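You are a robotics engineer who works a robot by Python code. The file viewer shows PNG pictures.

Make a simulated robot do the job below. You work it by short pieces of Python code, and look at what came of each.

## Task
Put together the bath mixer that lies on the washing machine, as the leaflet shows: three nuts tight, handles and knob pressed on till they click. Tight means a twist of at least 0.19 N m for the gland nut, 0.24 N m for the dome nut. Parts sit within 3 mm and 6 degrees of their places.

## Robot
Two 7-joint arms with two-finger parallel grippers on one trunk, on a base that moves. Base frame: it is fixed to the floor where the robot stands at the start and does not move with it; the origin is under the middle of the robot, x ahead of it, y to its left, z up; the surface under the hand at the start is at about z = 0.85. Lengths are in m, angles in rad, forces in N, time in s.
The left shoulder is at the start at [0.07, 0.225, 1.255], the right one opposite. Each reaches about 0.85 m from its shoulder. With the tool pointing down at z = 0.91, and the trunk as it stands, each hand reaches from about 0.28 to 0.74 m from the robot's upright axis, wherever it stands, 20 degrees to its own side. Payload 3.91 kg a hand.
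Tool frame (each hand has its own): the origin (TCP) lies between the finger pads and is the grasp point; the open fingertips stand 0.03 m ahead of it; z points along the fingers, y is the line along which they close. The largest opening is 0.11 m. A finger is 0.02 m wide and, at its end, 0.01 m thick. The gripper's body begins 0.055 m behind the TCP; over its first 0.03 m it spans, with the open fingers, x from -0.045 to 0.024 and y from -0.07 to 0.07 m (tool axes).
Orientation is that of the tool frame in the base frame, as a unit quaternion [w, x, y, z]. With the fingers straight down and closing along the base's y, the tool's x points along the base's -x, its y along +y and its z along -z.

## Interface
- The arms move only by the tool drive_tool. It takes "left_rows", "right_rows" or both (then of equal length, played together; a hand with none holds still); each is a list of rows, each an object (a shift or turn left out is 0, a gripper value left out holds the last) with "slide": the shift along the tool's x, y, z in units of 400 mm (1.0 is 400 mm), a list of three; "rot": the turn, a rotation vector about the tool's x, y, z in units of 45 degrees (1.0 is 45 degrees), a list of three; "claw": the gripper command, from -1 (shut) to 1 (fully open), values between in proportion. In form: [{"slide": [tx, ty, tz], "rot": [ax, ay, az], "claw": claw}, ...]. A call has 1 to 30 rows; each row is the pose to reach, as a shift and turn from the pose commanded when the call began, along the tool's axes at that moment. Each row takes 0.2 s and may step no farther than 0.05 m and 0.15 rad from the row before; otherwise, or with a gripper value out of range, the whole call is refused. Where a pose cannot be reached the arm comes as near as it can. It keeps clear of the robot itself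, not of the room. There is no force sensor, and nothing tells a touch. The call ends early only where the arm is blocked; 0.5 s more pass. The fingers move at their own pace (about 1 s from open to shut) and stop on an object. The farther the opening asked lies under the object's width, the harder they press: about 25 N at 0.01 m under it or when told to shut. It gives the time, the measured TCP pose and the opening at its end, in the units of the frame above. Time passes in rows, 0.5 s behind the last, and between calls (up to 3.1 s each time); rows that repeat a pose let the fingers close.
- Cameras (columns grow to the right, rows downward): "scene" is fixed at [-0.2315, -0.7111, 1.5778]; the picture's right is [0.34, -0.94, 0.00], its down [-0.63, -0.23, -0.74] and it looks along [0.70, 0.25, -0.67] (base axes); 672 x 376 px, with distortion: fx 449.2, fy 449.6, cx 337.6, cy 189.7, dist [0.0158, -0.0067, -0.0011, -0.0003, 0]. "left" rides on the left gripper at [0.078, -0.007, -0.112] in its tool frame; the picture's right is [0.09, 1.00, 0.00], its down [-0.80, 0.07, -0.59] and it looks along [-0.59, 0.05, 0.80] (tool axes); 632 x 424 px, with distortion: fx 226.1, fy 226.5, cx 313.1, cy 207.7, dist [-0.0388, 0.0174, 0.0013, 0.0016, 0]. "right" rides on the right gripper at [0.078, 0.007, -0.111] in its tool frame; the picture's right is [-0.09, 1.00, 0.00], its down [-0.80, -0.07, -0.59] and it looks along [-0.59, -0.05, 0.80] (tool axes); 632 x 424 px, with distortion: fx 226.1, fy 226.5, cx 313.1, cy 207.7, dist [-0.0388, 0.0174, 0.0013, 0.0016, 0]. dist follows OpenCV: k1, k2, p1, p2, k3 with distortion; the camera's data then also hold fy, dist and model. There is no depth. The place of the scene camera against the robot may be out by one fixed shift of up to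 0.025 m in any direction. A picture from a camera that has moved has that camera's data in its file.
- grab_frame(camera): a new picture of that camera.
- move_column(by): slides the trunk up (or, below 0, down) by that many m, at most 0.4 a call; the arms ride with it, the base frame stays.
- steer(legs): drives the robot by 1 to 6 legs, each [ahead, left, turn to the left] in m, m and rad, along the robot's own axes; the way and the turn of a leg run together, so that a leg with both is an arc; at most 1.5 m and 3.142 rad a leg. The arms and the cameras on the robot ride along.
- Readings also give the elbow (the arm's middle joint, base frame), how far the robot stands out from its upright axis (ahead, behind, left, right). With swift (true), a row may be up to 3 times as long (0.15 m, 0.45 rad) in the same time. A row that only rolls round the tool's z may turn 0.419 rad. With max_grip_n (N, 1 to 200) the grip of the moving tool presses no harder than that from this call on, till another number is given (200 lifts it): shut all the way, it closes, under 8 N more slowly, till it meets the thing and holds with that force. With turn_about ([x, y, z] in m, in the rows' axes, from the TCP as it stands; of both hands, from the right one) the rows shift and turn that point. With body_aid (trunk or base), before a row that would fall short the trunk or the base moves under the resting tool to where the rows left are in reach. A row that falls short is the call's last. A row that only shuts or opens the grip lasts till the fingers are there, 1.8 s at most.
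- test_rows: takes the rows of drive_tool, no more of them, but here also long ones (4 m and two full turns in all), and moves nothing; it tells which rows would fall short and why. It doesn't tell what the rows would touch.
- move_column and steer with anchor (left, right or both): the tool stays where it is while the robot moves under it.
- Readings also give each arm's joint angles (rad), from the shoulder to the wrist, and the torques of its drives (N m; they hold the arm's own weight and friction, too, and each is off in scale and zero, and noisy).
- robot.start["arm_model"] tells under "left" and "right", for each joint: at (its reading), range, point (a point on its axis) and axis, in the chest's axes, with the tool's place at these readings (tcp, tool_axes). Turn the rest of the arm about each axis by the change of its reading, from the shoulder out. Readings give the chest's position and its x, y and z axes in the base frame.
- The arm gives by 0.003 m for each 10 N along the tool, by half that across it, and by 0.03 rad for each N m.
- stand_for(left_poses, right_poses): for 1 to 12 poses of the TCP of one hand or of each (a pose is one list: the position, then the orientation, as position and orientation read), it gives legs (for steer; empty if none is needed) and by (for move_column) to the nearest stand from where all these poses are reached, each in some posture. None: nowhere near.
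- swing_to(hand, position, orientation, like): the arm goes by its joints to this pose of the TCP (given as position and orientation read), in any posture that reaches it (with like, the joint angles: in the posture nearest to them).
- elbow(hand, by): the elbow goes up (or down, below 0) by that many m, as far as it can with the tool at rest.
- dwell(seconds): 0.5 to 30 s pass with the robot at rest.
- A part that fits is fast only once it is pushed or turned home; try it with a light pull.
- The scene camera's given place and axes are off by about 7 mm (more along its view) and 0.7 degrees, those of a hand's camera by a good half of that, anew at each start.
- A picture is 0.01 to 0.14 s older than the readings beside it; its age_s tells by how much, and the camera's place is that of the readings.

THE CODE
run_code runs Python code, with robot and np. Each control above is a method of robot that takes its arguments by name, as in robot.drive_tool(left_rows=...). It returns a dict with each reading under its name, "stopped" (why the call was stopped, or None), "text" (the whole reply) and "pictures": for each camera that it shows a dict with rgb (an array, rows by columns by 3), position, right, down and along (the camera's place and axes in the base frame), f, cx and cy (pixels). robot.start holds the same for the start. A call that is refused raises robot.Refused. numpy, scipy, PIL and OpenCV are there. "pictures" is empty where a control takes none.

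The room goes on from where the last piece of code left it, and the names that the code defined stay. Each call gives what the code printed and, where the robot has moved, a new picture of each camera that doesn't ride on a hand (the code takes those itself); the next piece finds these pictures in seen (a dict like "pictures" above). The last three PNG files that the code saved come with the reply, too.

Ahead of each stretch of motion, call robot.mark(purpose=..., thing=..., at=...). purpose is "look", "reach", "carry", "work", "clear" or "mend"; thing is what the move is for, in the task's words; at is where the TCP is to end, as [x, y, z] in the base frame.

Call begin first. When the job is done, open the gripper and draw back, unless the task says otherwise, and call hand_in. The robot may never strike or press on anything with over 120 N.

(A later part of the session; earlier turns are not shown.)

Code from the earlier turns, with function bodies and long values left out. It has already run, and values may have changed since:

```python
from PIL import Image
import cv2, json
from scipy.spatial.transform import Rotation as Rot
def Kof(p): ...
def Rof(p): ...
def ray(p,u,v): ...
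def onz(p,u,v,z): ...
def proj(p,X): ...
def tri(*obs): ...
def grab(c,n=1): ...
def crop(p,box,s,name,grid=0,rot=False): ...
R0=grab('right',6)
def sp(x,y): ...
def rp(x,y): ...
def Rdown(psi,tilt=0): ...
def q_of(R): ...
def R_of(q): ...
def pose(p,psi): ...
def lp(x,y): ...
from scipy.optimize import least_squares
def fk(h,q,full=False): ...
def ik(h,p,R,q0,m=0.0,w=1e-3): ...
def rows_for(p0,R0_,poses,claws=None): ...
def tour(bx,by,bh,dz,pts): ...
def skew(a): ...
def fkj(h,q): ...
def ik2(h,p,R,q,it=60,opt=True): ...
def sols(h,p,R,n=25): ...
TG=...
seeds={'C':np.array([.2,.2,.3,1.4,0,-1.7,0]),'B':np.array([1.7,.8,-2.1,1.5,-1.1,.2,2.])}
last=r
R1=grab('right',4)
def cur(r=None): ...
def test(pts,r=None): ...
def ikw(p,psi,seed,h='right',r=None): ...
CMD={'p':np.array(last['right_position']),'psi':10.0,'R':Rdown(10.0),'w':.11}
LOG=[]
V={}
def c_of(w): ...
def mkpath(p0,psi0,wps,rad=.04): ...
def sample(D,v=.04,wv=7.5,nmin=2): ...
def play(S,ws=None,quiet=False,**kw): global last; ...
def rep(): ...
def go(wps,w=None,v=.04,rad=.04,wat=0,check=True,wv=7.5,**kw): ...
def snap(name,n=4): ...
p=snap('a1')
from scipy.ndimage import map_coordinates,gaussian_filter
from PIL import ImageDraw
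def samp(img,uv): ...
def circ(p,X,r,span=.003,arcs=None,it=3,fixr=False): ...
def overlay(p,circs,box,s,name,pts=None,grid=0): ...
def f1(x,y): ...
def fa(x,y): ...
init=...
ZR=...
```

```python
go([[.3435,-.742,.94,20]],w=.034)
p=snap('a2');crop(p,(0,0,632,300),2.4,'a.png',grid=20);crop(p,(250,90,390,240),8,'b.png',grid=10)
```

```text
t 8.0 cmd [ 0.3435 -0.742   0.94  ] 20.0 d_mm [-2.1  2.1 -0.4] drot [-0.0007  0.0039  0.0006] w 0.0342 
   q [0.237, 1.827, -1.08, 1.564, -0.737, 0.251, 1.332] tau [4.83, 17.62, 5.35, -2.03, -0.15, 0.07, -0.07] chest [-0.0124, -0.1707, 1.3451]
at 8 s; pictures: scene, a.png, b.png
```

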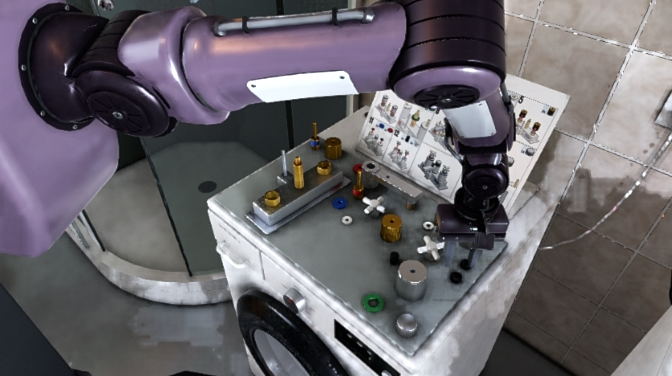

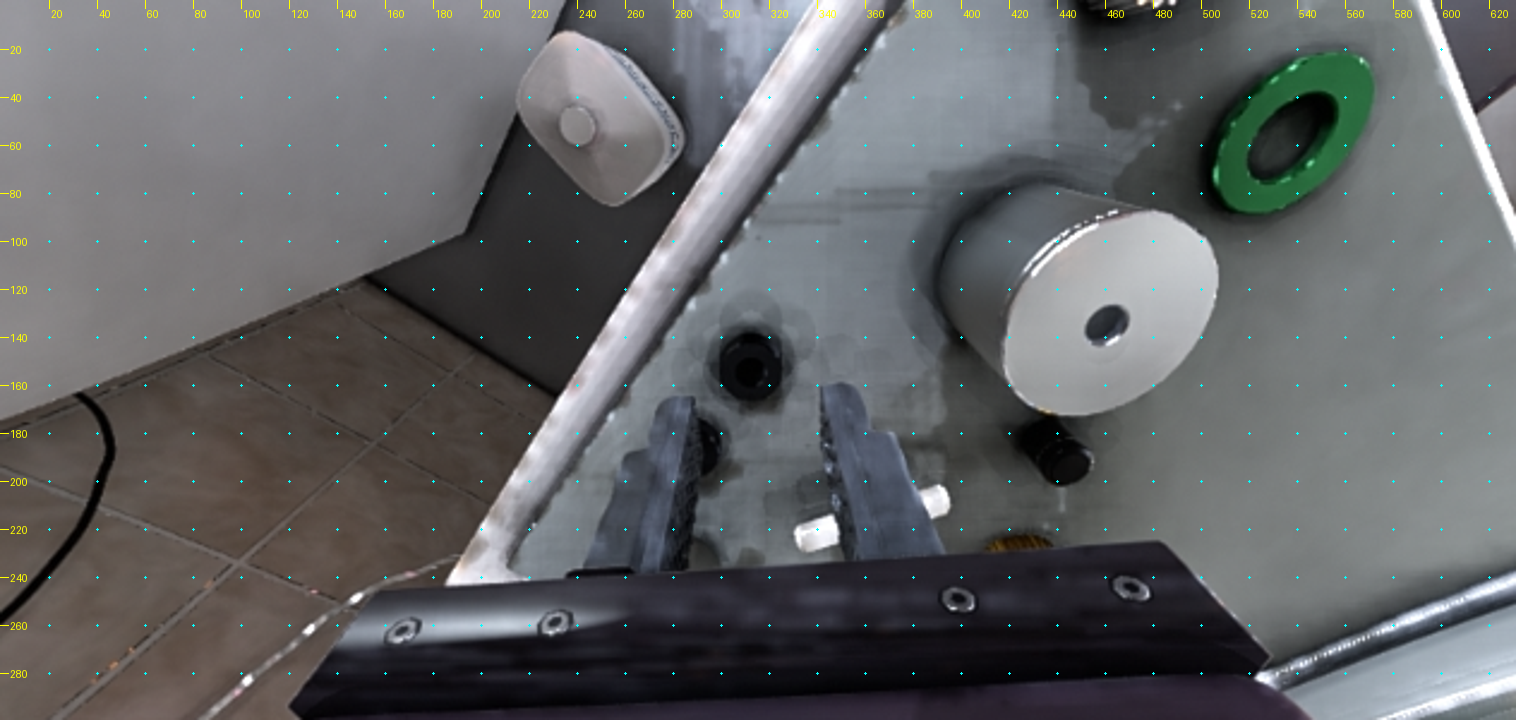

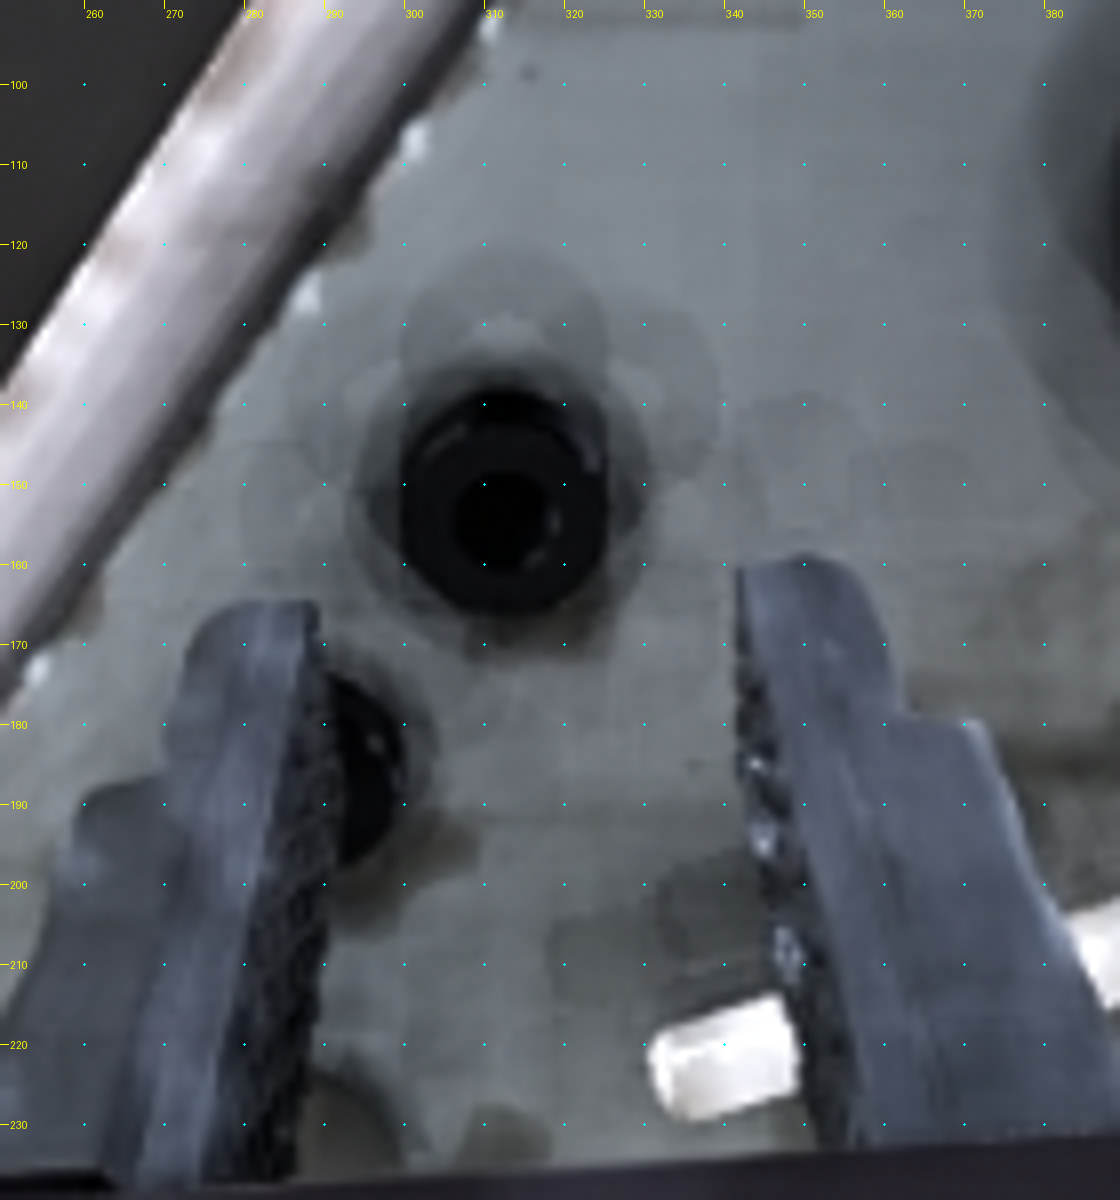

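```python
def montage(items,name):
    ims=[]
    for p,box,s in items:
        crop(p,box,s,'_t.png',grid=5 if s>=10 else 10);ims.append(Image.open('_t.png').copy())
    W=sum(i.width for i in ims);H=max(i.height for i in ims);M=Image.new('RGB',(W,H));x=0
    for i in ims: M.paste(i,(x,0));x+=i.width
    M.save(name)
    import os;os.remove('_t.png')
def gam(p,g=.6):
    q=dict(p);q['rgb']=(255*(p['rgb']/255.)**g).astype(np.uint8);return q
montage([(gam(R0),(205,155,255,225),14),(gam(R1),(385,145,435,215),14)],'a.png')
montage([(gam(V['a1']),(235,155,285,225),14),(gam(V['a1']),(355,145,405,215),14)],'b.png')
montage([(gam(V['a2']),(265,130,365,210),14)],'c.png')
def toolpts(p,X): return p['tcp']+np.atleast_2d(X)@p['Rt'].T
for v in ['R0','a1','a2']:
    w=V[v]['w'];print(v,proj(V[v],toolpts(V[v],[[.01,-w/2,.03],[-.01,-w/2,.03],[.01,w/2,.03],[-.01,w/2,.03]])).round(1).tolist())
    print(V[v]['Rt'].T@(V[v]['position']-V[v]['tcp']),(V[v]['Rt'].T@Rof(V[v])).T.round(4).tolist())
```

```text
R0 [[232.3, 172.8], [240.2, 196.7], [393.1, 159.6], [389.8, 185.3]]
[ 0.0781  0.0073 -0.11  ] [[-0.089, 0.996, -0.0011], [-0.8006, -0.0721, -0.5949], [-0.5926, -0.052, 0.8038]]
a1 [[261.6, 165.9], [267.5, 190.4], [363.4, 157.5], [362.2, 183.2]]
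[ 0.0759  0.0067 -0.112 ] [[-0.0882, 0.9961, -0.0001], [-0.8007, -0.0709, -0.595], [-0.5927, -0.0524, 0.8038]]
a2 [[288.7, 166.5], [292.7, 190.9], [338.4, 162.4], [339.0, 187.4]]
[ 0.0782  0.0055 -0.1118] [[-0.0872, 0.9962, -0.0017], [-0.7997, -0.071, -0.5961], [-0.5939, -0.0507, 0.8028]]
at 8 s; pictures: a.png, b.png, c.png
```

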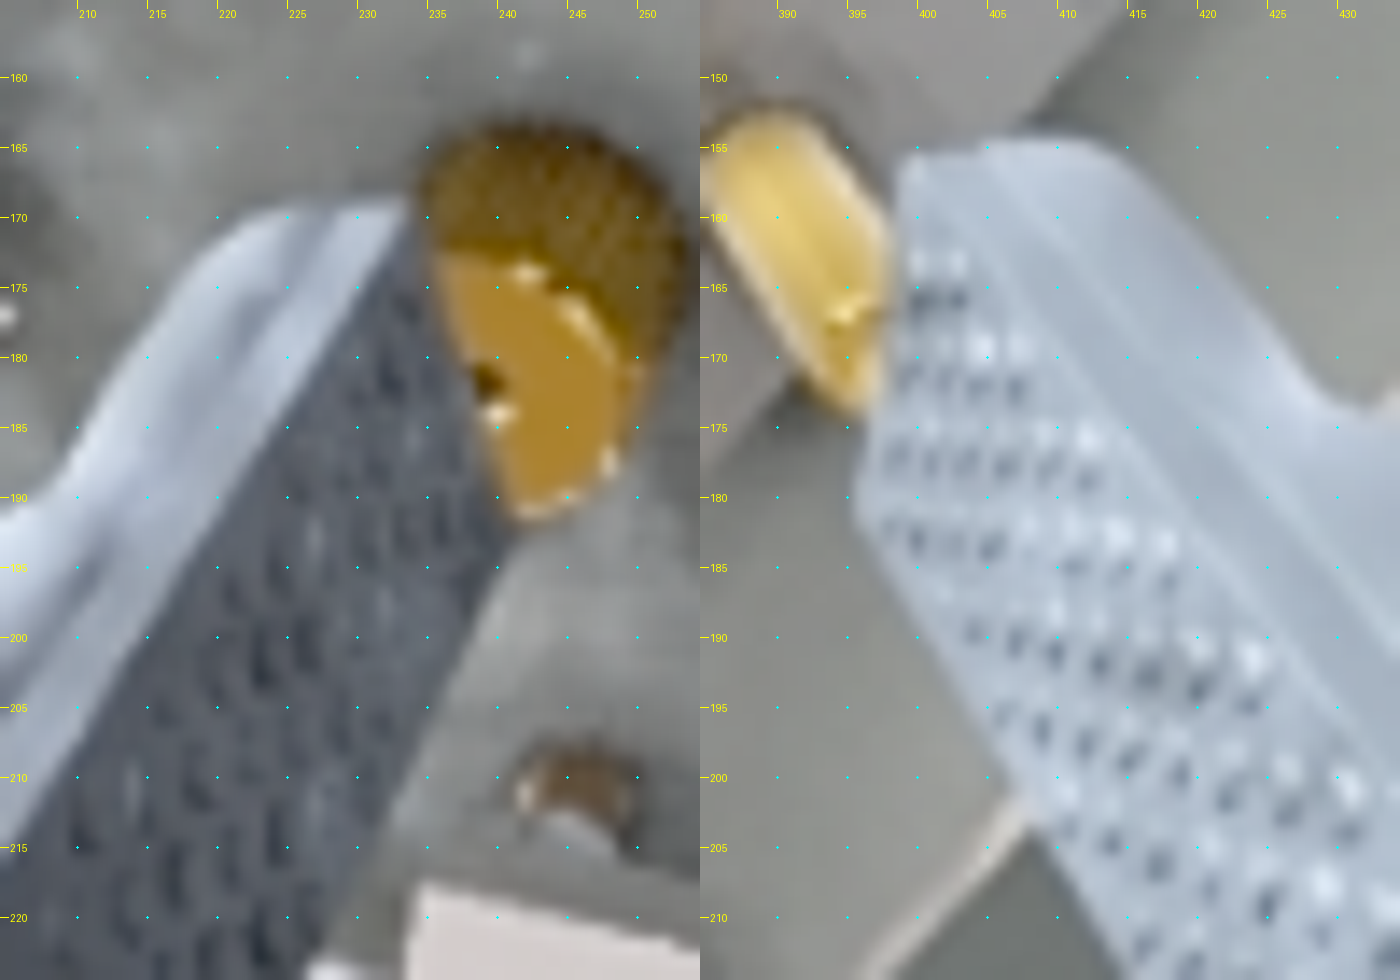

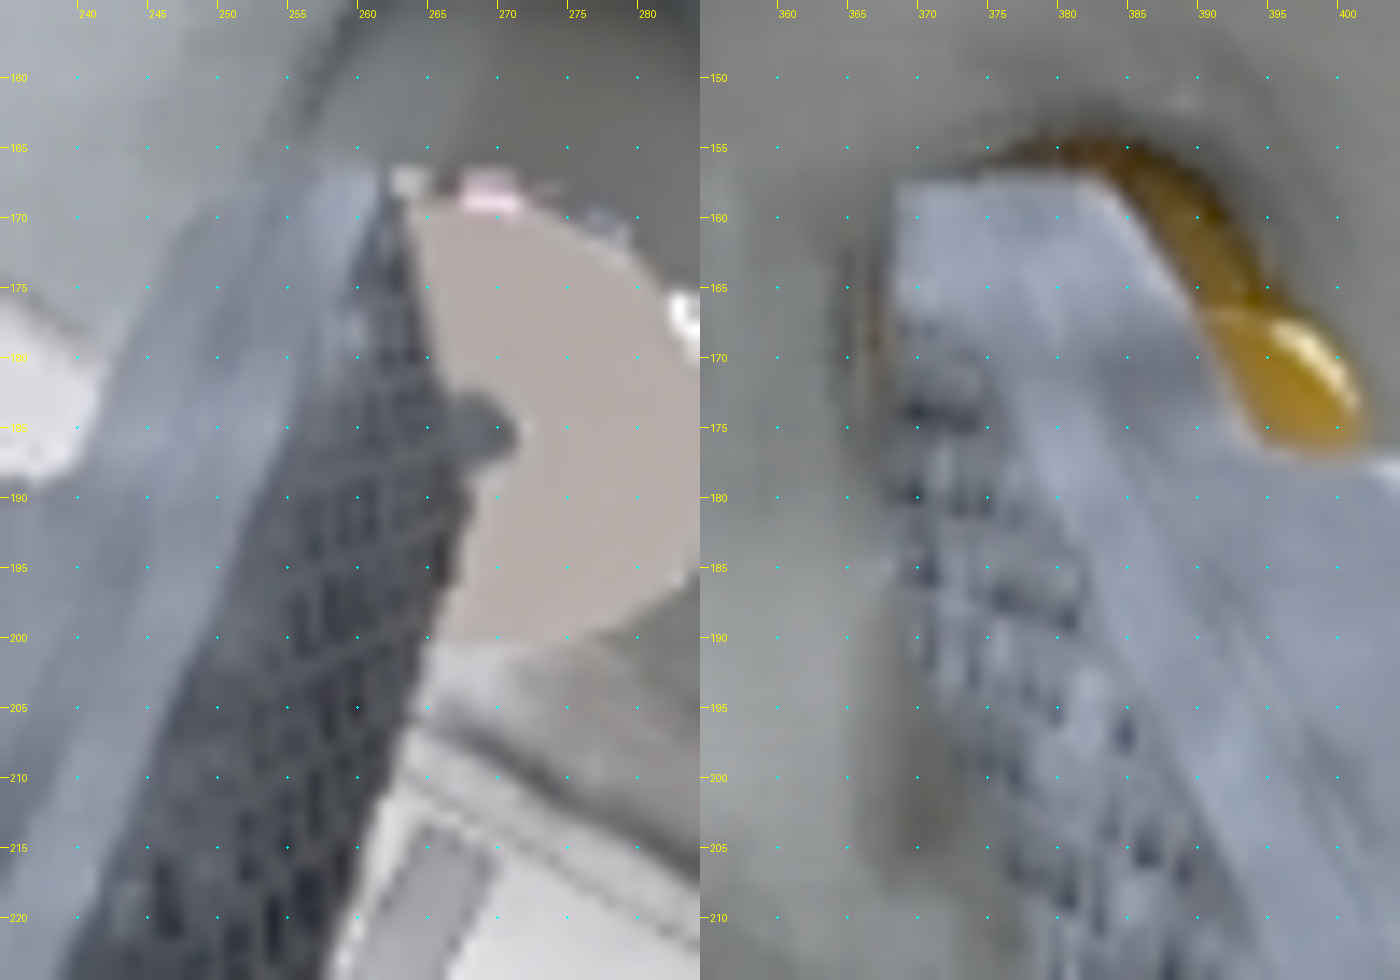

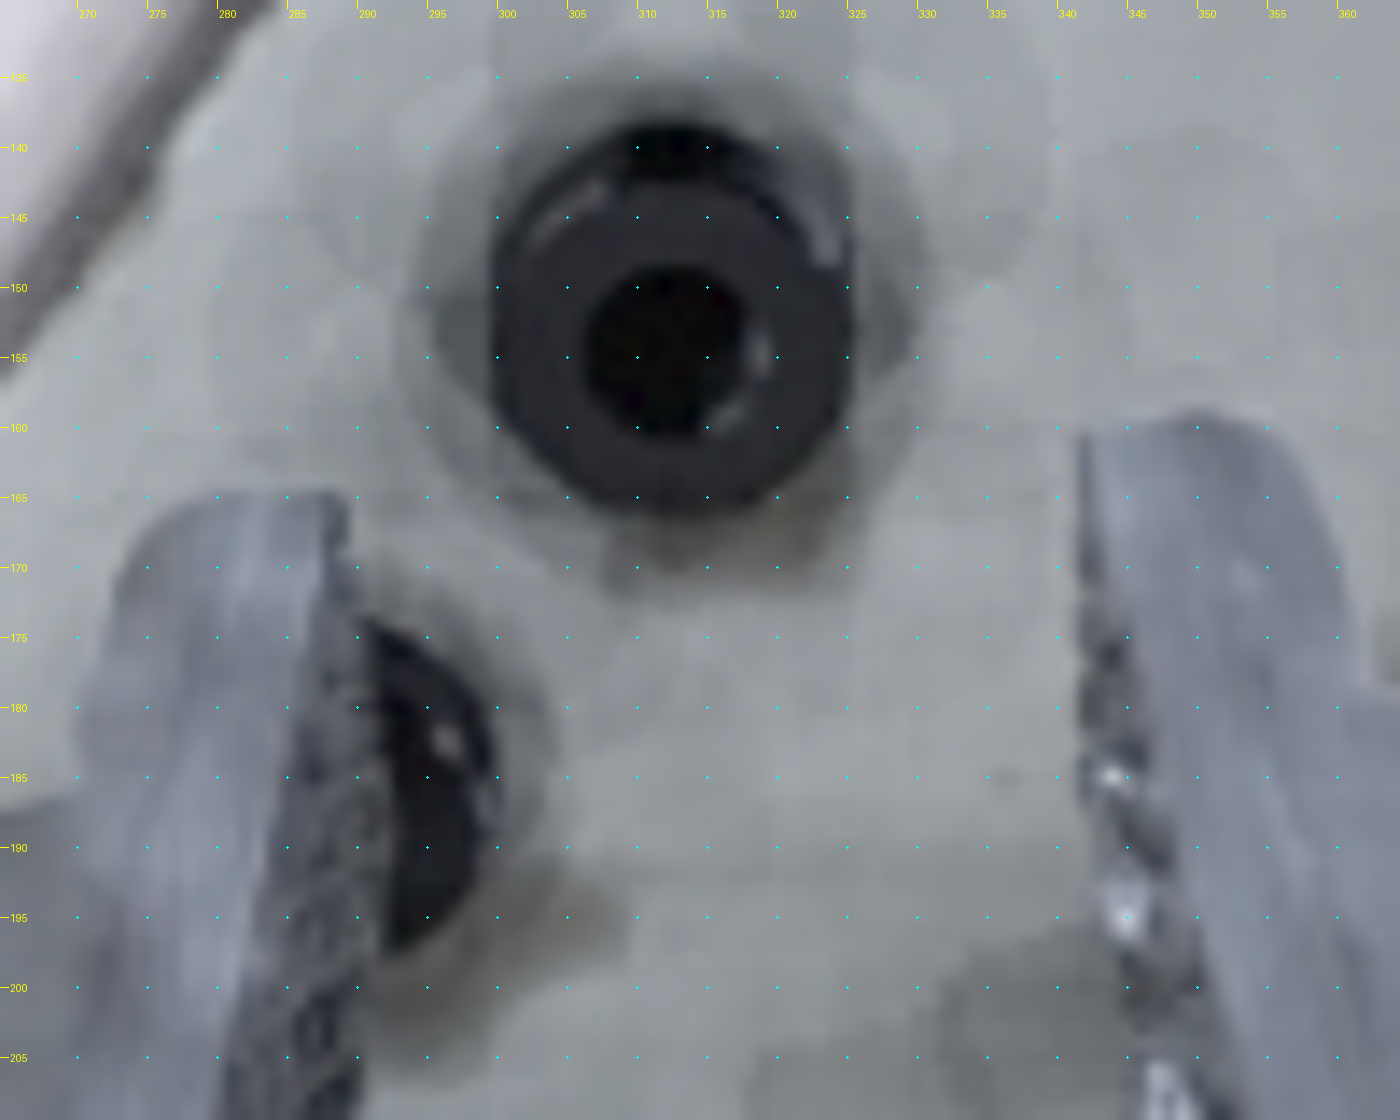

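```python
Rc0=np.array([[-.0875,.9962,-.0005],[-.8005,-.0705,-.5951],[-.5929,-.0517,.8036]]).T
u_,_,vt=np.linalg.svd(Rc0);Rc0=u_@vt;tc0=np.array([.078,.007,-.111])
KK=Kof(R0);DD=np.array(R0['dist'],float)
def pj(Xc):
    x=Xc[...,0]/Xc[...,2];y=Xc[...,1]/Xc[...,2];r2=x*x+y*y;k=1+DD[0]*r2+DD[1]*r2*r2
    return np.stack([KK[0,0]*(x*k+2*DD[2]*x*y+DD[3]*(r2+2*x*x))+KK[0,2],KK[1,1]*(y*k+DD[2]*(r2+2*y*y)+2*DD[3]*x*y)+KK[1,2]],-1)
def rv(v): return cv2.Rodrigues(np.array(v,float))[0]
def lg(R): return cv2.Rodrigues(R)[0].ravel()
def prior(p):
    if 'raw' not in p: p['raw']=(np.array(p['position']),Rof(p))
    Rb=p['raw'][1]@Rc0.T;u,_,vt=np.linalg.svd(Rb+p['Rt']);R=u@vt;tb=p['raw'][0]-R@tc0
    return (tb+p['tcp'])/2,R
FING=[(.1101,1,-1,233.8,168.6),(.1101,-1,-1,240.9,192.8),(.1101,1,1,398.4,155.6),(.1101,-1,1,395.3,181.3),(.0697,1,-1,262.4,166.4),(.0697,-1,-1,268.3,190.5),(.0697,1,1,368.4,157.7),(.0342,1,-1,288.9,164.5),(.0342,1,1,341.6,160.3)]
HE=np.zeros(6);FP=np.array([.0008,.01,.03]);OBS={};PT={}
def setcam(p,t,R):
    Rc=R@rv(HE[3:])@Rc0;p['position']=t+R@(tc0+HE[:3]);p['right'],p['down'],p['along']=Rc.T;p['T']=t;p['R']=R
def applyHE(p): setcam(p,*prior(p));return p
def BA(sp_=.0006,sr=.001,verbose=True):
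    global HE,FP
    vs=[v for v in OBS];ks=sorted({k for v in vs for k in OBS[v] if sum(k in OBS[u] for u in vs)>1});pri=[prior(V[v]) for v in vs]
    for k in ks:
        if k not in PT: PT[k]=tri(*[(V[v],*OBS[v][k][:2]) for v in vs if k in OBS[v]])[0]
    F=np.array(FING);idx=[[ks.index(k) for k in OBS[v] if k in ks] for v in vs];UV=[np.array([list(OBS[v][k])+[.3]*(3-len(OBS[v][k])) for k in OBS[v] if k in ks]).reshape(-1,3) for v in vs]
    def f(x,split=False):
        he=x[:6];fp=x[6:9];dv=x[9:9+6*len(vs)].reshape(-1,6);X=x[9+6*len(vs):].reshape(-1,3);Rc=rv(he[3:])@Rc0;tc=tc0+he[:3]
        o=[he[:3]/.003,he[3:]/.006,(fp-[.0005,.01,.03])/[.001,.0005,.0003],(dv/np.r_[[sp_]*3,[sr]*3]).ravel()]
        Xf=np.c_[F[:,1]*fp[1],F[:,2]*(F[:,0]/2+fp[0]),fp[2]+0*F[:,0]];o.append(((pj((Xf-tc)@Rc)-F[:,3:])/.4).ravel())
        for i,(t,R) in enumerate(pri):
            Rw=rv(dv[i,3:])@R;e=((pj(((X[idx[i]]-t-dv[i,:3])@Rw-tc)@Rc)-UV[i][:,:2])/UV[i][:,2:]).ravel();o.append(np.sign(e)*np.sqrt(2*4*(np.sqrt(1+e*e/4)-1)))
        return o if split else np.concatenate(o)
    s=least_squares(f,np.r_[HE,FP,np.zeros(6*len(vs)),np.array([PT[k] for k in ks]).ravel()],x_scale=.001,method='lm');x=s.x;HE=x[:6];FP=x[6:9];dv=x[9:9+6*len(vs)].reshape(-1,6);sd=np.sqrt(np.diag(np.linalg.inv(s.jac.T@s.jac)))
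    o=f(x,True);print('HE',HE,'sd',sd[:6],'FP',FP,'fing rms',o[4].std().round(2))
    for i,v in enumerate(vs):
        setcam(V[v],pri[i][0]+dv[i,:3],rv(dv[i,3:])@pri[i][1])
        if verbose: print(v,'dv',(dv[i]*1e3).round(1),'rms',o[5+i].std().round(2),'T-cmd',((V[v]['T']-V[v]['cp'])*1e3).round(1) if 'cp' in V[v] else '', (lg(V[v]['R']@V[v]['cR'].T)*1e3).round(1) if 'cp' in V[v] else '')
    for j,k in enumerate(ks):
        PT[k]=x[9+6*len(vs)+3*j:][:3].copy()
        if verbose: print('  ',k,PT[k],(sd[9+6*len(vs)+3*j:][:3]*1e3).round(1))
for v in V: applyHE(V[v])
init['a2']={'greenA':fa(1293,138),'coverA':fa(1107,326),'rubA':(312.2,154.5)}
ZR={'greenA':(.865,.02),'greenB':(.865,.02),'coverA':(.918,.026),'coverB':(.918,.026),'washA':(.865,.011),'washB':(.865,.011),'blue':(.865,.016),'red':(.865,.016),'rubA':(.866,.0105),'rubB':(.866,.0105),'glandA':(.902,.019),'glandB':(.902,.019),'hub':(.91,.02)}
CI={}
for v in init:
    OBS[v]={};CI[v]=[]
    for k,uv in init[v].items():
        if k in ZR and not (v=='R0' and k=='coverB') and k not in('glandA','glandB','hub'):
            X,r,e=circ(V[v],onz(V[v],*uv,ZR[k][0]),ZR[k][1]);u2=proj(V[v],X)[0];print(v,k,X,round(r,4),round(e,2),(u2-uv).round(1));OBS[v][k]=tuple(u2);CI[v].append((X,r))
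        elif k[:5]=='cross' or k in('coverB','glandA'): OBS[v][k]=(*uv,.6)
BA()
overlay(V['a2'],CI['a2'],(280,10,590,200),4.5,'a.png');overlay(V['a1'],CI['a1'],(250,0,470,230),5,'b.png')
```

```text
R0 greenA [ 0.2352 -0.6077  0.865 ] 0.0192 0.22 [0.5 0.3]
R0 coverA [ 0.2878 -0.6624  0.918 ] 0.0257 0.24 [0.5 0.1]
R0 washA [ 0.4178 -0.4948  0.865 ] 0.0112 0.18 [-0.   0.1]
R0 blue [ 0.463  -0.4629  0.865 ] 0.0162 0.21 [0.  0.6]
R0 rubA [ 0.344  -0.7412  0.866 ] 0.0139 0.33 [0.1 0.4]
R0 rubB [ 0.3822 -0.7554  0.866 ] 0.0137 0.45 [ 0.1 -0. ]
R1 greenA [ 0.2351 -0.607   0.865 ] 0.0196 0.26 [ 0.3 -0.5]
R1 coverA [ 0.2885 -0.6621  0.918 ] 0.0258 0.31 [ 0.7 -0. ]
R1 washA [ 0.418  -0.4941  0.865 ] 0.0112 0.13 [0.3 0. ]
R1 blue [ 0.4615 -0.4615  0.865 ] 0.0167 0.17 [ 0.1 -0.5]
R1 rubA [ 0.3428 -0.7399  0.866 ] 0.0127 0.17 [0.1 0.2]
R1 rubB [ 0.3823 -0.7542  0.866 ] 0.0127 0.25 [0.  0.3]
R1 coverB [ 0.4522 -0.7509  0.918 ] 0.026 0.35 [ 0.6 -0.2]
R1 washB [ 0.4621 -0.664   0.865 ] 0.011 0.14 [-0.1  0.3]
R1 greenB [ 0.4994 -0.6883  0.865 ] 0.0211 0.19 [ 0.2 -0.2]
R1 red [ 0.5981 -0.4649  0.865 ] 0.0157 0.13 [0.1 0.6]
a1 greenA [ 0.2335 -0.6076  0.865 ] 0.0187 0.27 [0.3 0.4]
a1 coverA [ 0.2867 -0.6629  0.918 ] 0.0256 0.17 [-0.   0.3]
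a1 washA [ 0.4162 -0.4916  0.865 ] 0.0112 0.17 [0.5 0.7]
a1 blue [ 0.4603 -0.4565  0.865 ] 0.0158 0.26 [0.5 0.4]
a1 rubA [ 0.3432 -0.7396  0.866 ] 0.0117 0.27 [0.3 1.7]
a1 rubB [ 0.3806 -0.7536  0.866 ] 0.0123 0.25 [0.5 0.8]
a1 washB [ 0.4608 -0.6622  0.865 ] 0.0109 0.16 [0.3 0.9]
a1 greenB [ 0.4983 -0.6876  0.865 ] 0.0208 0.17 [0.5 0. ]
a2 greenA [ 0.233  -0.6083  0.865 ] 0.0189 0.25 [-1.1  0.7]
a2 coverA [ 0.2859 -0.664   0.918 ] 0.0254 0.11 [-0.4 -0.4]
a2 rubA [ 0.3428 -0.7405  0.866 ] 0.0116 0.22 [0.3 0.2]
HE [-0.0037 -0.0025  0.0007  0.0001  0.0059 -0.0014] sd [0.0006 0.0004 0.0009 0.0023 0.0027 0.0019] FP [0.0008 0.0097 0.03  ] fing rms 0.63
R0 dv [-0.1  0.1 -0.1 -0.   0.1  0.2] rms 0.41 T-cmd  
R1 dv [-0.2 -0.1 -0.  -0.1  0.2  0.5] rms 0.59 T-cmd [-0.2 -0.5 -0.1] [1.  2.8 1.2]
a1 dv [ 0.1 -0.4  0.  -0.1 -0.2 -0.7] rms 0.35 T-cmd [-0.2  1.8  1.8] [-3.3  5.5  1.5]
a2 dv [ 0.1  0.3  0.   0.1  0.1 -0.1] rms 0.22 T-cmd [-1.8  1.8  0.1] [0.2 3.6 0.7]
   blue [ 0.4593 -0.4646  0.8699] [1.1 1.  1.6]
   coverA [ 0.2896 -0.6647  0.9166] [0.6 0.6 1.1]
   coverB [ 0.4519 -0.751   0.9208] [1.9 2.  3.8]
   crossA [ 0.3814 -0.6842  0.8961] [1.  0.8 2.2]
   crossB [ 0.4595 -0.5443  0.8909] [2.9 1.3 5.3]
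   greenA [ 0.2362 -0.6098  0.8646] [0.8 0.7 1.2]
   greenB [ 0.4996 -0.6898  0.865 ] [1.5 0.9 2.5]
   rubA [ 0.3452 -0.7417  0.867 ] [0.8 0.6 1.6]
   rubB [ 0.3828 -0.7555  0.8669] [0.9 0.8 1.9]
   washA [ 0.4173 -0.4965  0.8668] [1.  0.9 1.5]
   washB [ 0.4613 -0.6651  0.8673] [1.3 0.8 2.3]
at 8 s; pictures: a.png, b.png
```

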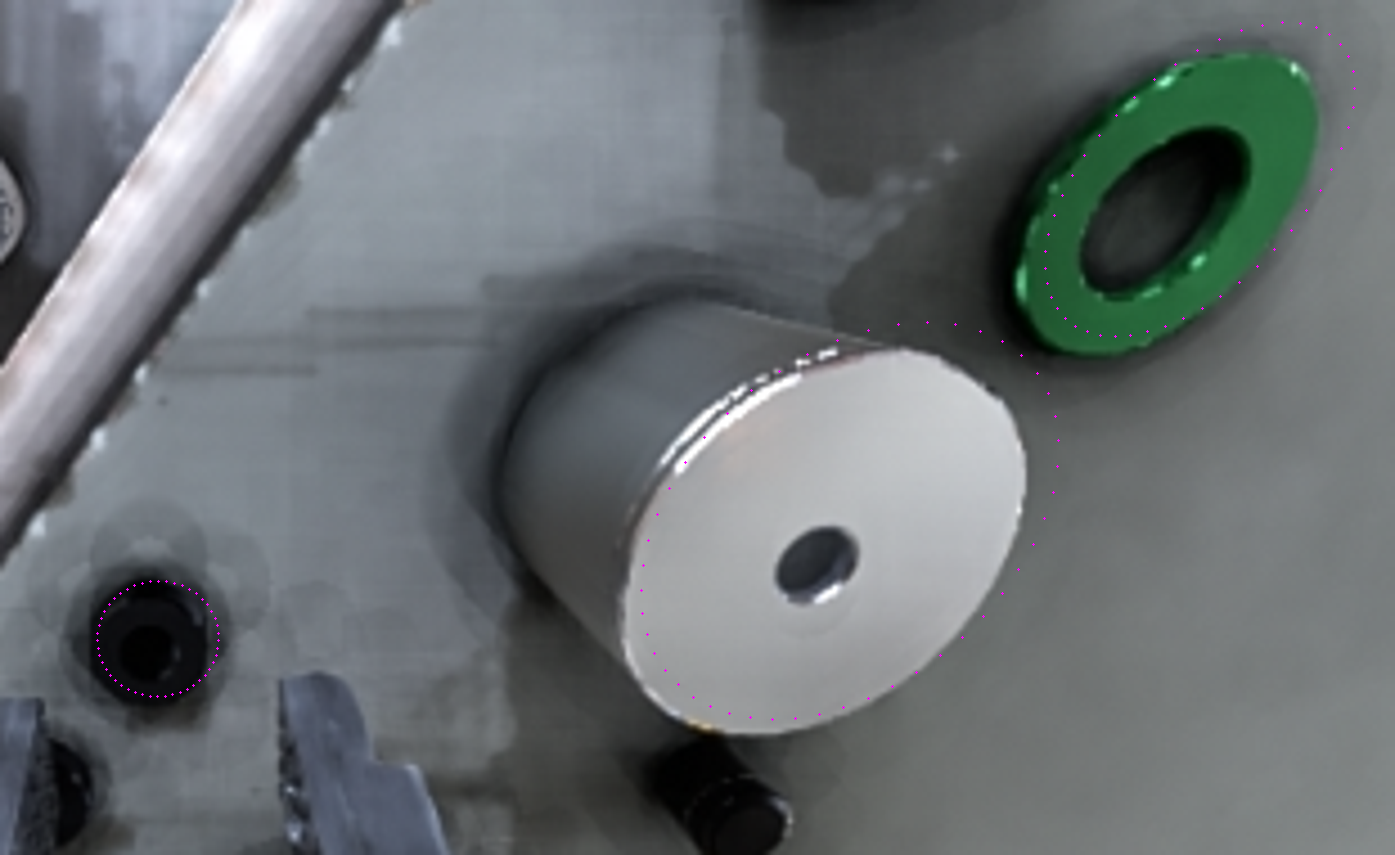

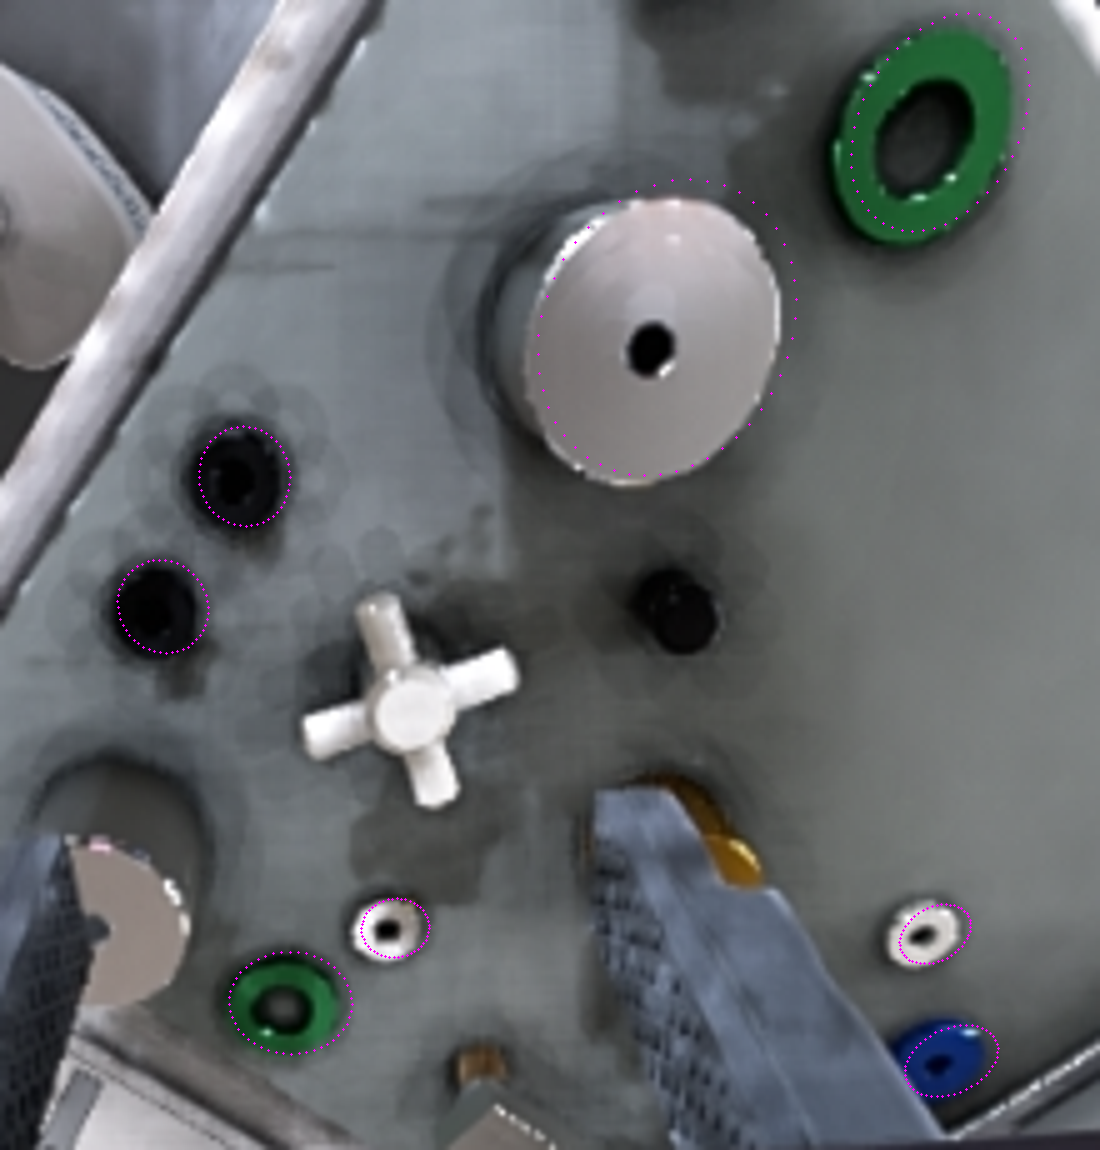

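```python
def ortho(p,c,half,z,res=.0005,psi=-23):
    n=int(half/res);a=np.arange(-n,n+1)*res;e1=np.array([np.cos(np.radians(psi)),np.sin(np.radians(psi)),0]);e2=np.array([e1[1],-e1[0],0])
    A,B=np.meshgrid(a,a);P=np.array([c[0],c[1],z])+(-B[...,None])*e1+A[...,None]*e2
    uv=pj((P-p['position'])@Rof(p)).astype(np.float32);return cv2.remap(p['rgb'],uv[...,0],uv[...,1],cv2.INTER_CUBIC)
for c in [(.275,-.725),(.25,-.70),(.385,-.72),(.34,-.68)]:
    out=[]
    for va,vb in [('a1','a2'),('R0','a2'),('R1','a2')]:
        sc=[];zs=np.arange(.85,.872,.0005)
        for z in zs:
            g=[ortho(V[v],c,.016,z).astype(float).mean(2) for v in (va,vb)];g=[gaussian_filter(x,2)-gaussian_filter(x,9) for x in g];sc.append(np.corrcoef(g[0].ravel(),g[1].ravel())[0,1])
        out.append((va,round(zs[np.argmax(sc)],4),round(max(sc),2)))
    print(c,out)
def cylsil(p,c,r,z0,z1):
    th=np.linspace(0,2*np.pi,120,endpoint=False);U=np.c_[np.cos(th),np.sin(th)]
    P=np.vstack([np.c_[c[:2]+r*U,np.full(120,z)] for z in (z0,z1)]);uv=proj(p,P).astype(np.float32);return cv2.convexHull(uv)[:,0,:]
p=V['a2']
X,r,e=circ(p,onz(p,312.2,154.5,.872),.005,span=.0015);print('hole',X,r,e)
X2,r2,e=circ(p,onz(p,312.2,154.5,.872),.011,span=.0015,arcs=[(20-90,20+90)]);print('far rim',X2,r2,e)
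X3,r3,e=circ(p,onz(p,312.2,150,.861),.011,span=.0015,arcs=[(20+130,20+230)],fixr=True);print('near foot',X3,r3,e)
cA=PT['coverA'];Xc,rc,e=circ(p,cA,.0255);print(Xc,rc)
overlay(gam(p),[(X,r),(X2,r2),([X2[0],X2[1],.861],r2),(Xc,rc),([Xc[0],Xc[1],.861],.026)],(285,60,515,200),6,'a.png')
Image.fromarray(np.hstack([ortho(V[v],(.31,-.70),.08,.861,.00035) for v in ['R1','a1','a2']])).save('b.png')
```

```text
(0.275, -0.725) [('a1', np.float64(0.8625), np.float64(0.48)), ('R0', np.float64(0.851), np.float64(0.33)), ('R1', np.float64(0.857), np.float64(0.29))]
(0.25, -0.7) [('a1', np.float64(0.85), np.float64(0.16)), ('R0', np.float64(0.8635), np.float64(0.49)), ('R1', np.float64(0.872), np.float64(0.22))]
(0.385, -0.72) [('a1', np.float64(0.8695), np.float64(0.54)), ('R0', np.float64(0.872), np.float64(0.07)), ('R1', np.float64(0.8695), np.float64(0.19))]
(0.34, -0.68) [('a1', np.float64(0.86), np.float64(0.58)), ('R0', np.float64(0.8635), np.float64(0.28)), ('R1', np.float64(0.8515), np.float64(0.23))]
hole [ 0.3432 -0.7428  0.872 ] 0.005113854521162218 0.20791058627987613
far rim [ 0.3433 -0.7422  0.872 ] 0.011076258786824032 0.1568252555511489
near foot [ 0.3439 -0.7421  0.861 ] 0.011 0.08352012327196422
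[ 0.2895 -0.6647  0.9166] 0.025489816081867962
at 8 s; pictures: a.png, b.png
```

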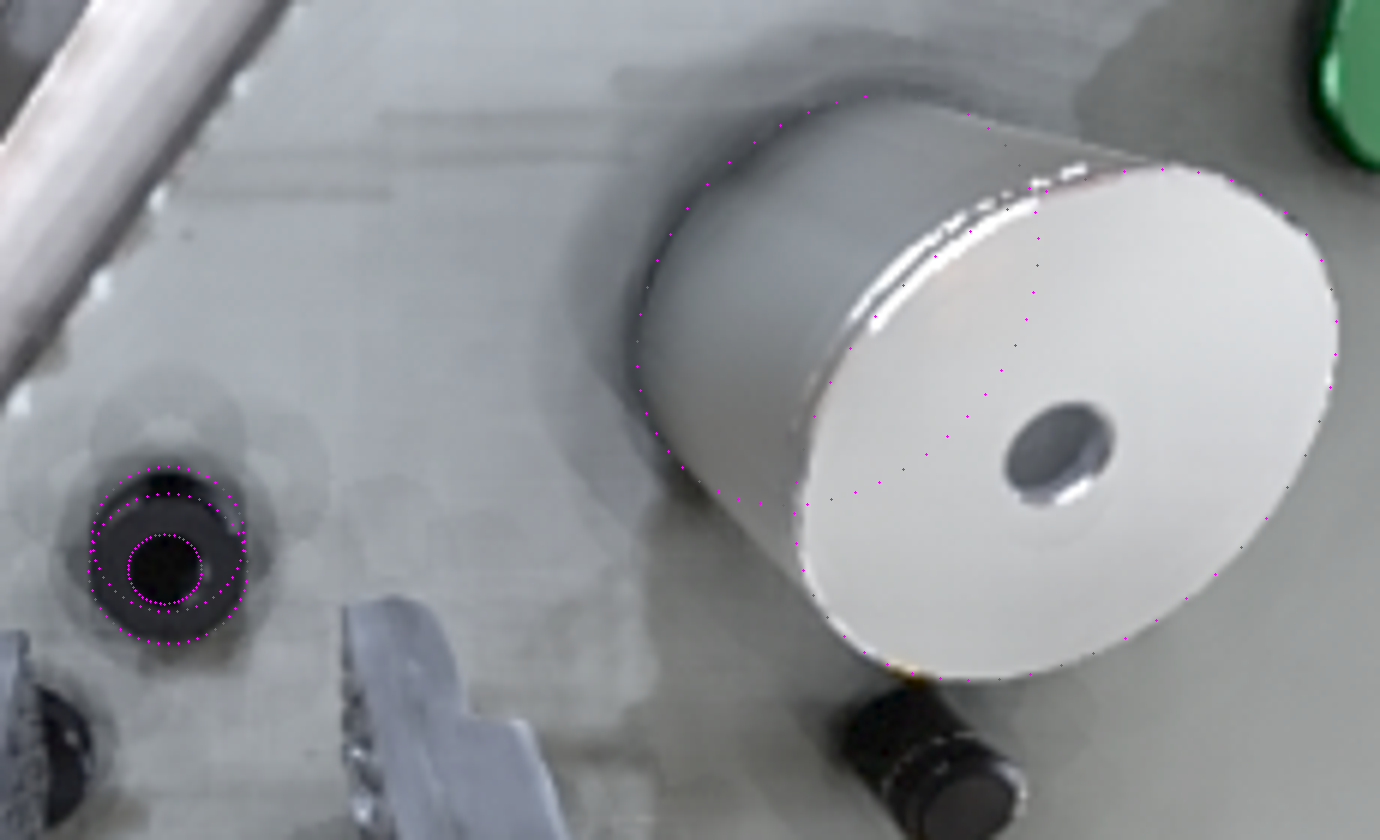

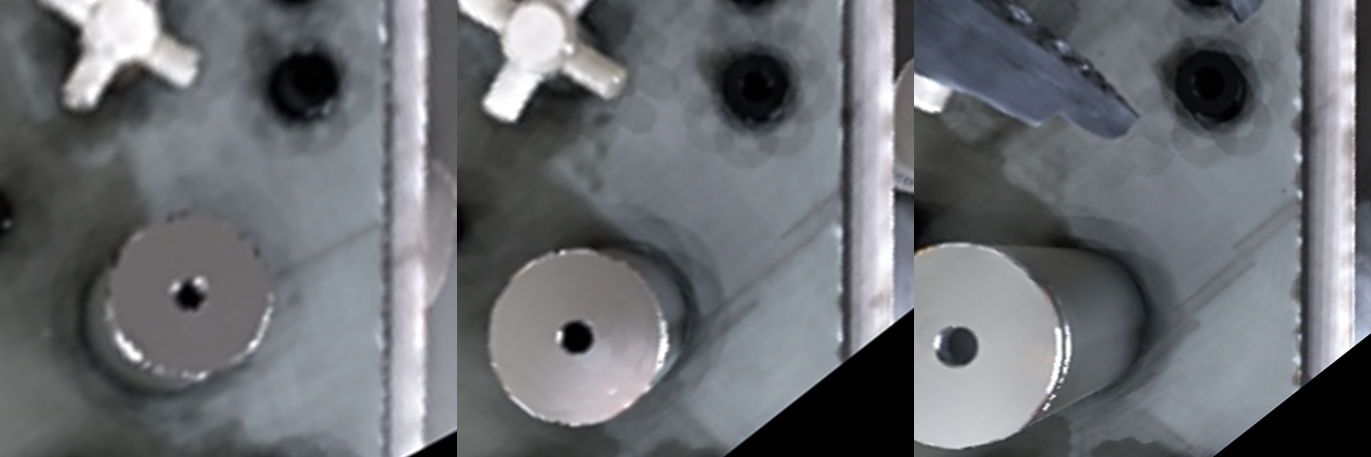

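```python
OFF=V['a2']['T']-V['a2']['cp'];ZM=.861
def goT(wps,**kw): return go([np.r_[np.array(w[:3])-OFF,w[3]] for w in wps],**kw)
def grip(w,n=None,**kw):
    k={} if n is None else {'max_grip_n':n}
    return play(np.array([np.r_[CMD['p'],CMD['psi']]]),[w],**k,**kw)
def shot(name,n=4): return applyHE(snap(name,n))
goT([[.3436,-.7421,.8945,20]],v=.025)
grip(0,12)
p=shot('a3');crop(gam(p),(265,130,365,230),11,'a.png',grid=10)
print((p['T']-p['cp'])*1e3)
```

```text
t 9.4 cmd [ 0.3454 -0.7439  0.8944] 20.0 d_mm [-1.1  2.5  1.4] drot [-0.0007  0.0039  0.0006] w 0.0342 
   q [0.206, 1.696, -1.075, 1.452, -0.716, 0.211, 1.292] tau [5.21, 17.33, 5.33, -1.62, -0.17, -0.09, -0.04] chest [-0.0122, -0.1709, 1.3451]
t 10.9 cmd [ 0.3454 -0.7439  0.8944] 20.0 d_mm [-1.1  2.6  1.6] drot [ 0.0023 -0.0016  0.0006] w 0.0208 
   q [0.206, 1.7, -1.079, 1.452, -0.709, 0.216, 1.293] tau [4.46, 17.44, 4.98, -1.32, -0.16, 0.07, -0.02] chest [-0.0123, -0.1709, 1.3451]
[-1.4662  2.3386  2.0726]
at 11 s; pictures: scene, a.png
```

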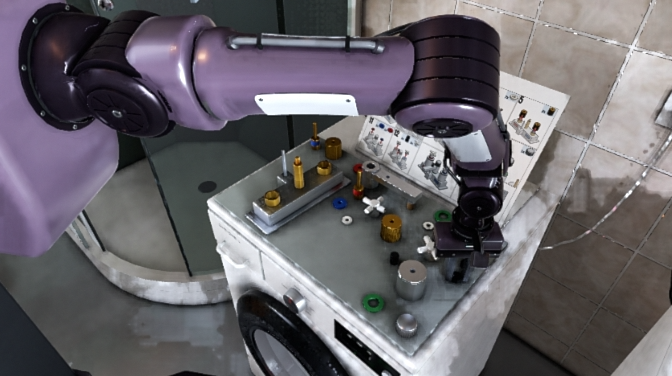

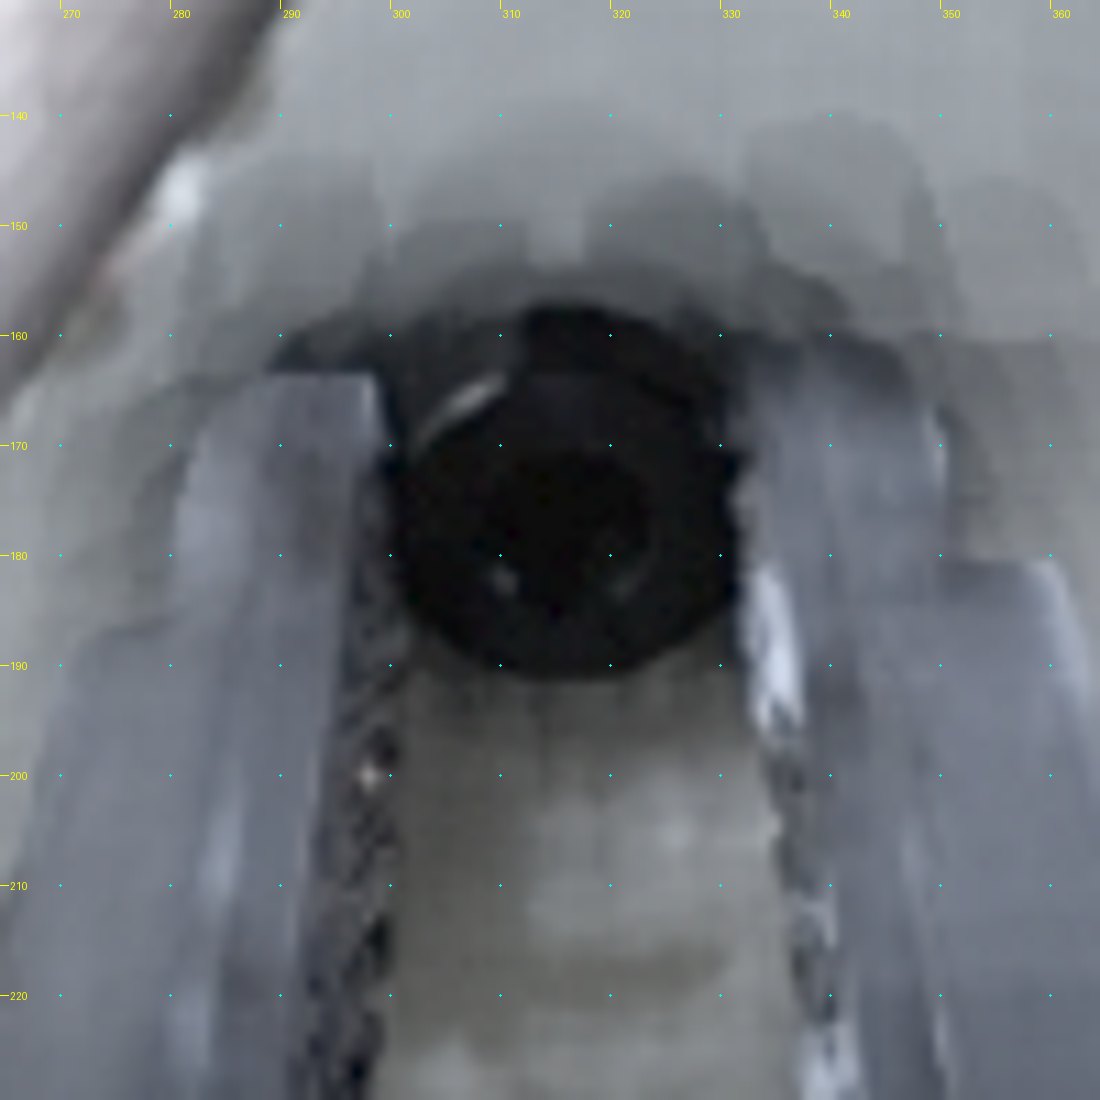

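```python
robot.mark(purpose='carry',thing='seat rubber',at=[.382,-.338,.95])
goT([[.3436,-.7421,1.0,22],[.375,-.45,1.05,62],[.383,-.385,1.04,67]],rad=.06)
p=shot('b1');crop(p,(0,0,632,300),2.4,'a.png',grid=20);crop(p,(150,80,390,240),6,'b.png',grid=10)
print((p['T']-p['cp'])*1e3)
```

```text
t 14.6 cmd [ 0.3848 -0.3868  1.0399] 67.0 d_mm [-1.9  1.2  1. ] drot [0.0022 0.0039 0.0044] w 0.0208 
   q [-0.747, 2.15, 0.428, 2.264, -1.002, 0.079, 1.621] tau [10.46, 5.84, 5.91, -0.49, 0.0, 0.09, -0.06] chest [-0.0118, -0.1693, 1.3455]
[-1.8947  1.1049  1.0645]
at 15 s; pictures: scene, a.png, b.png
```

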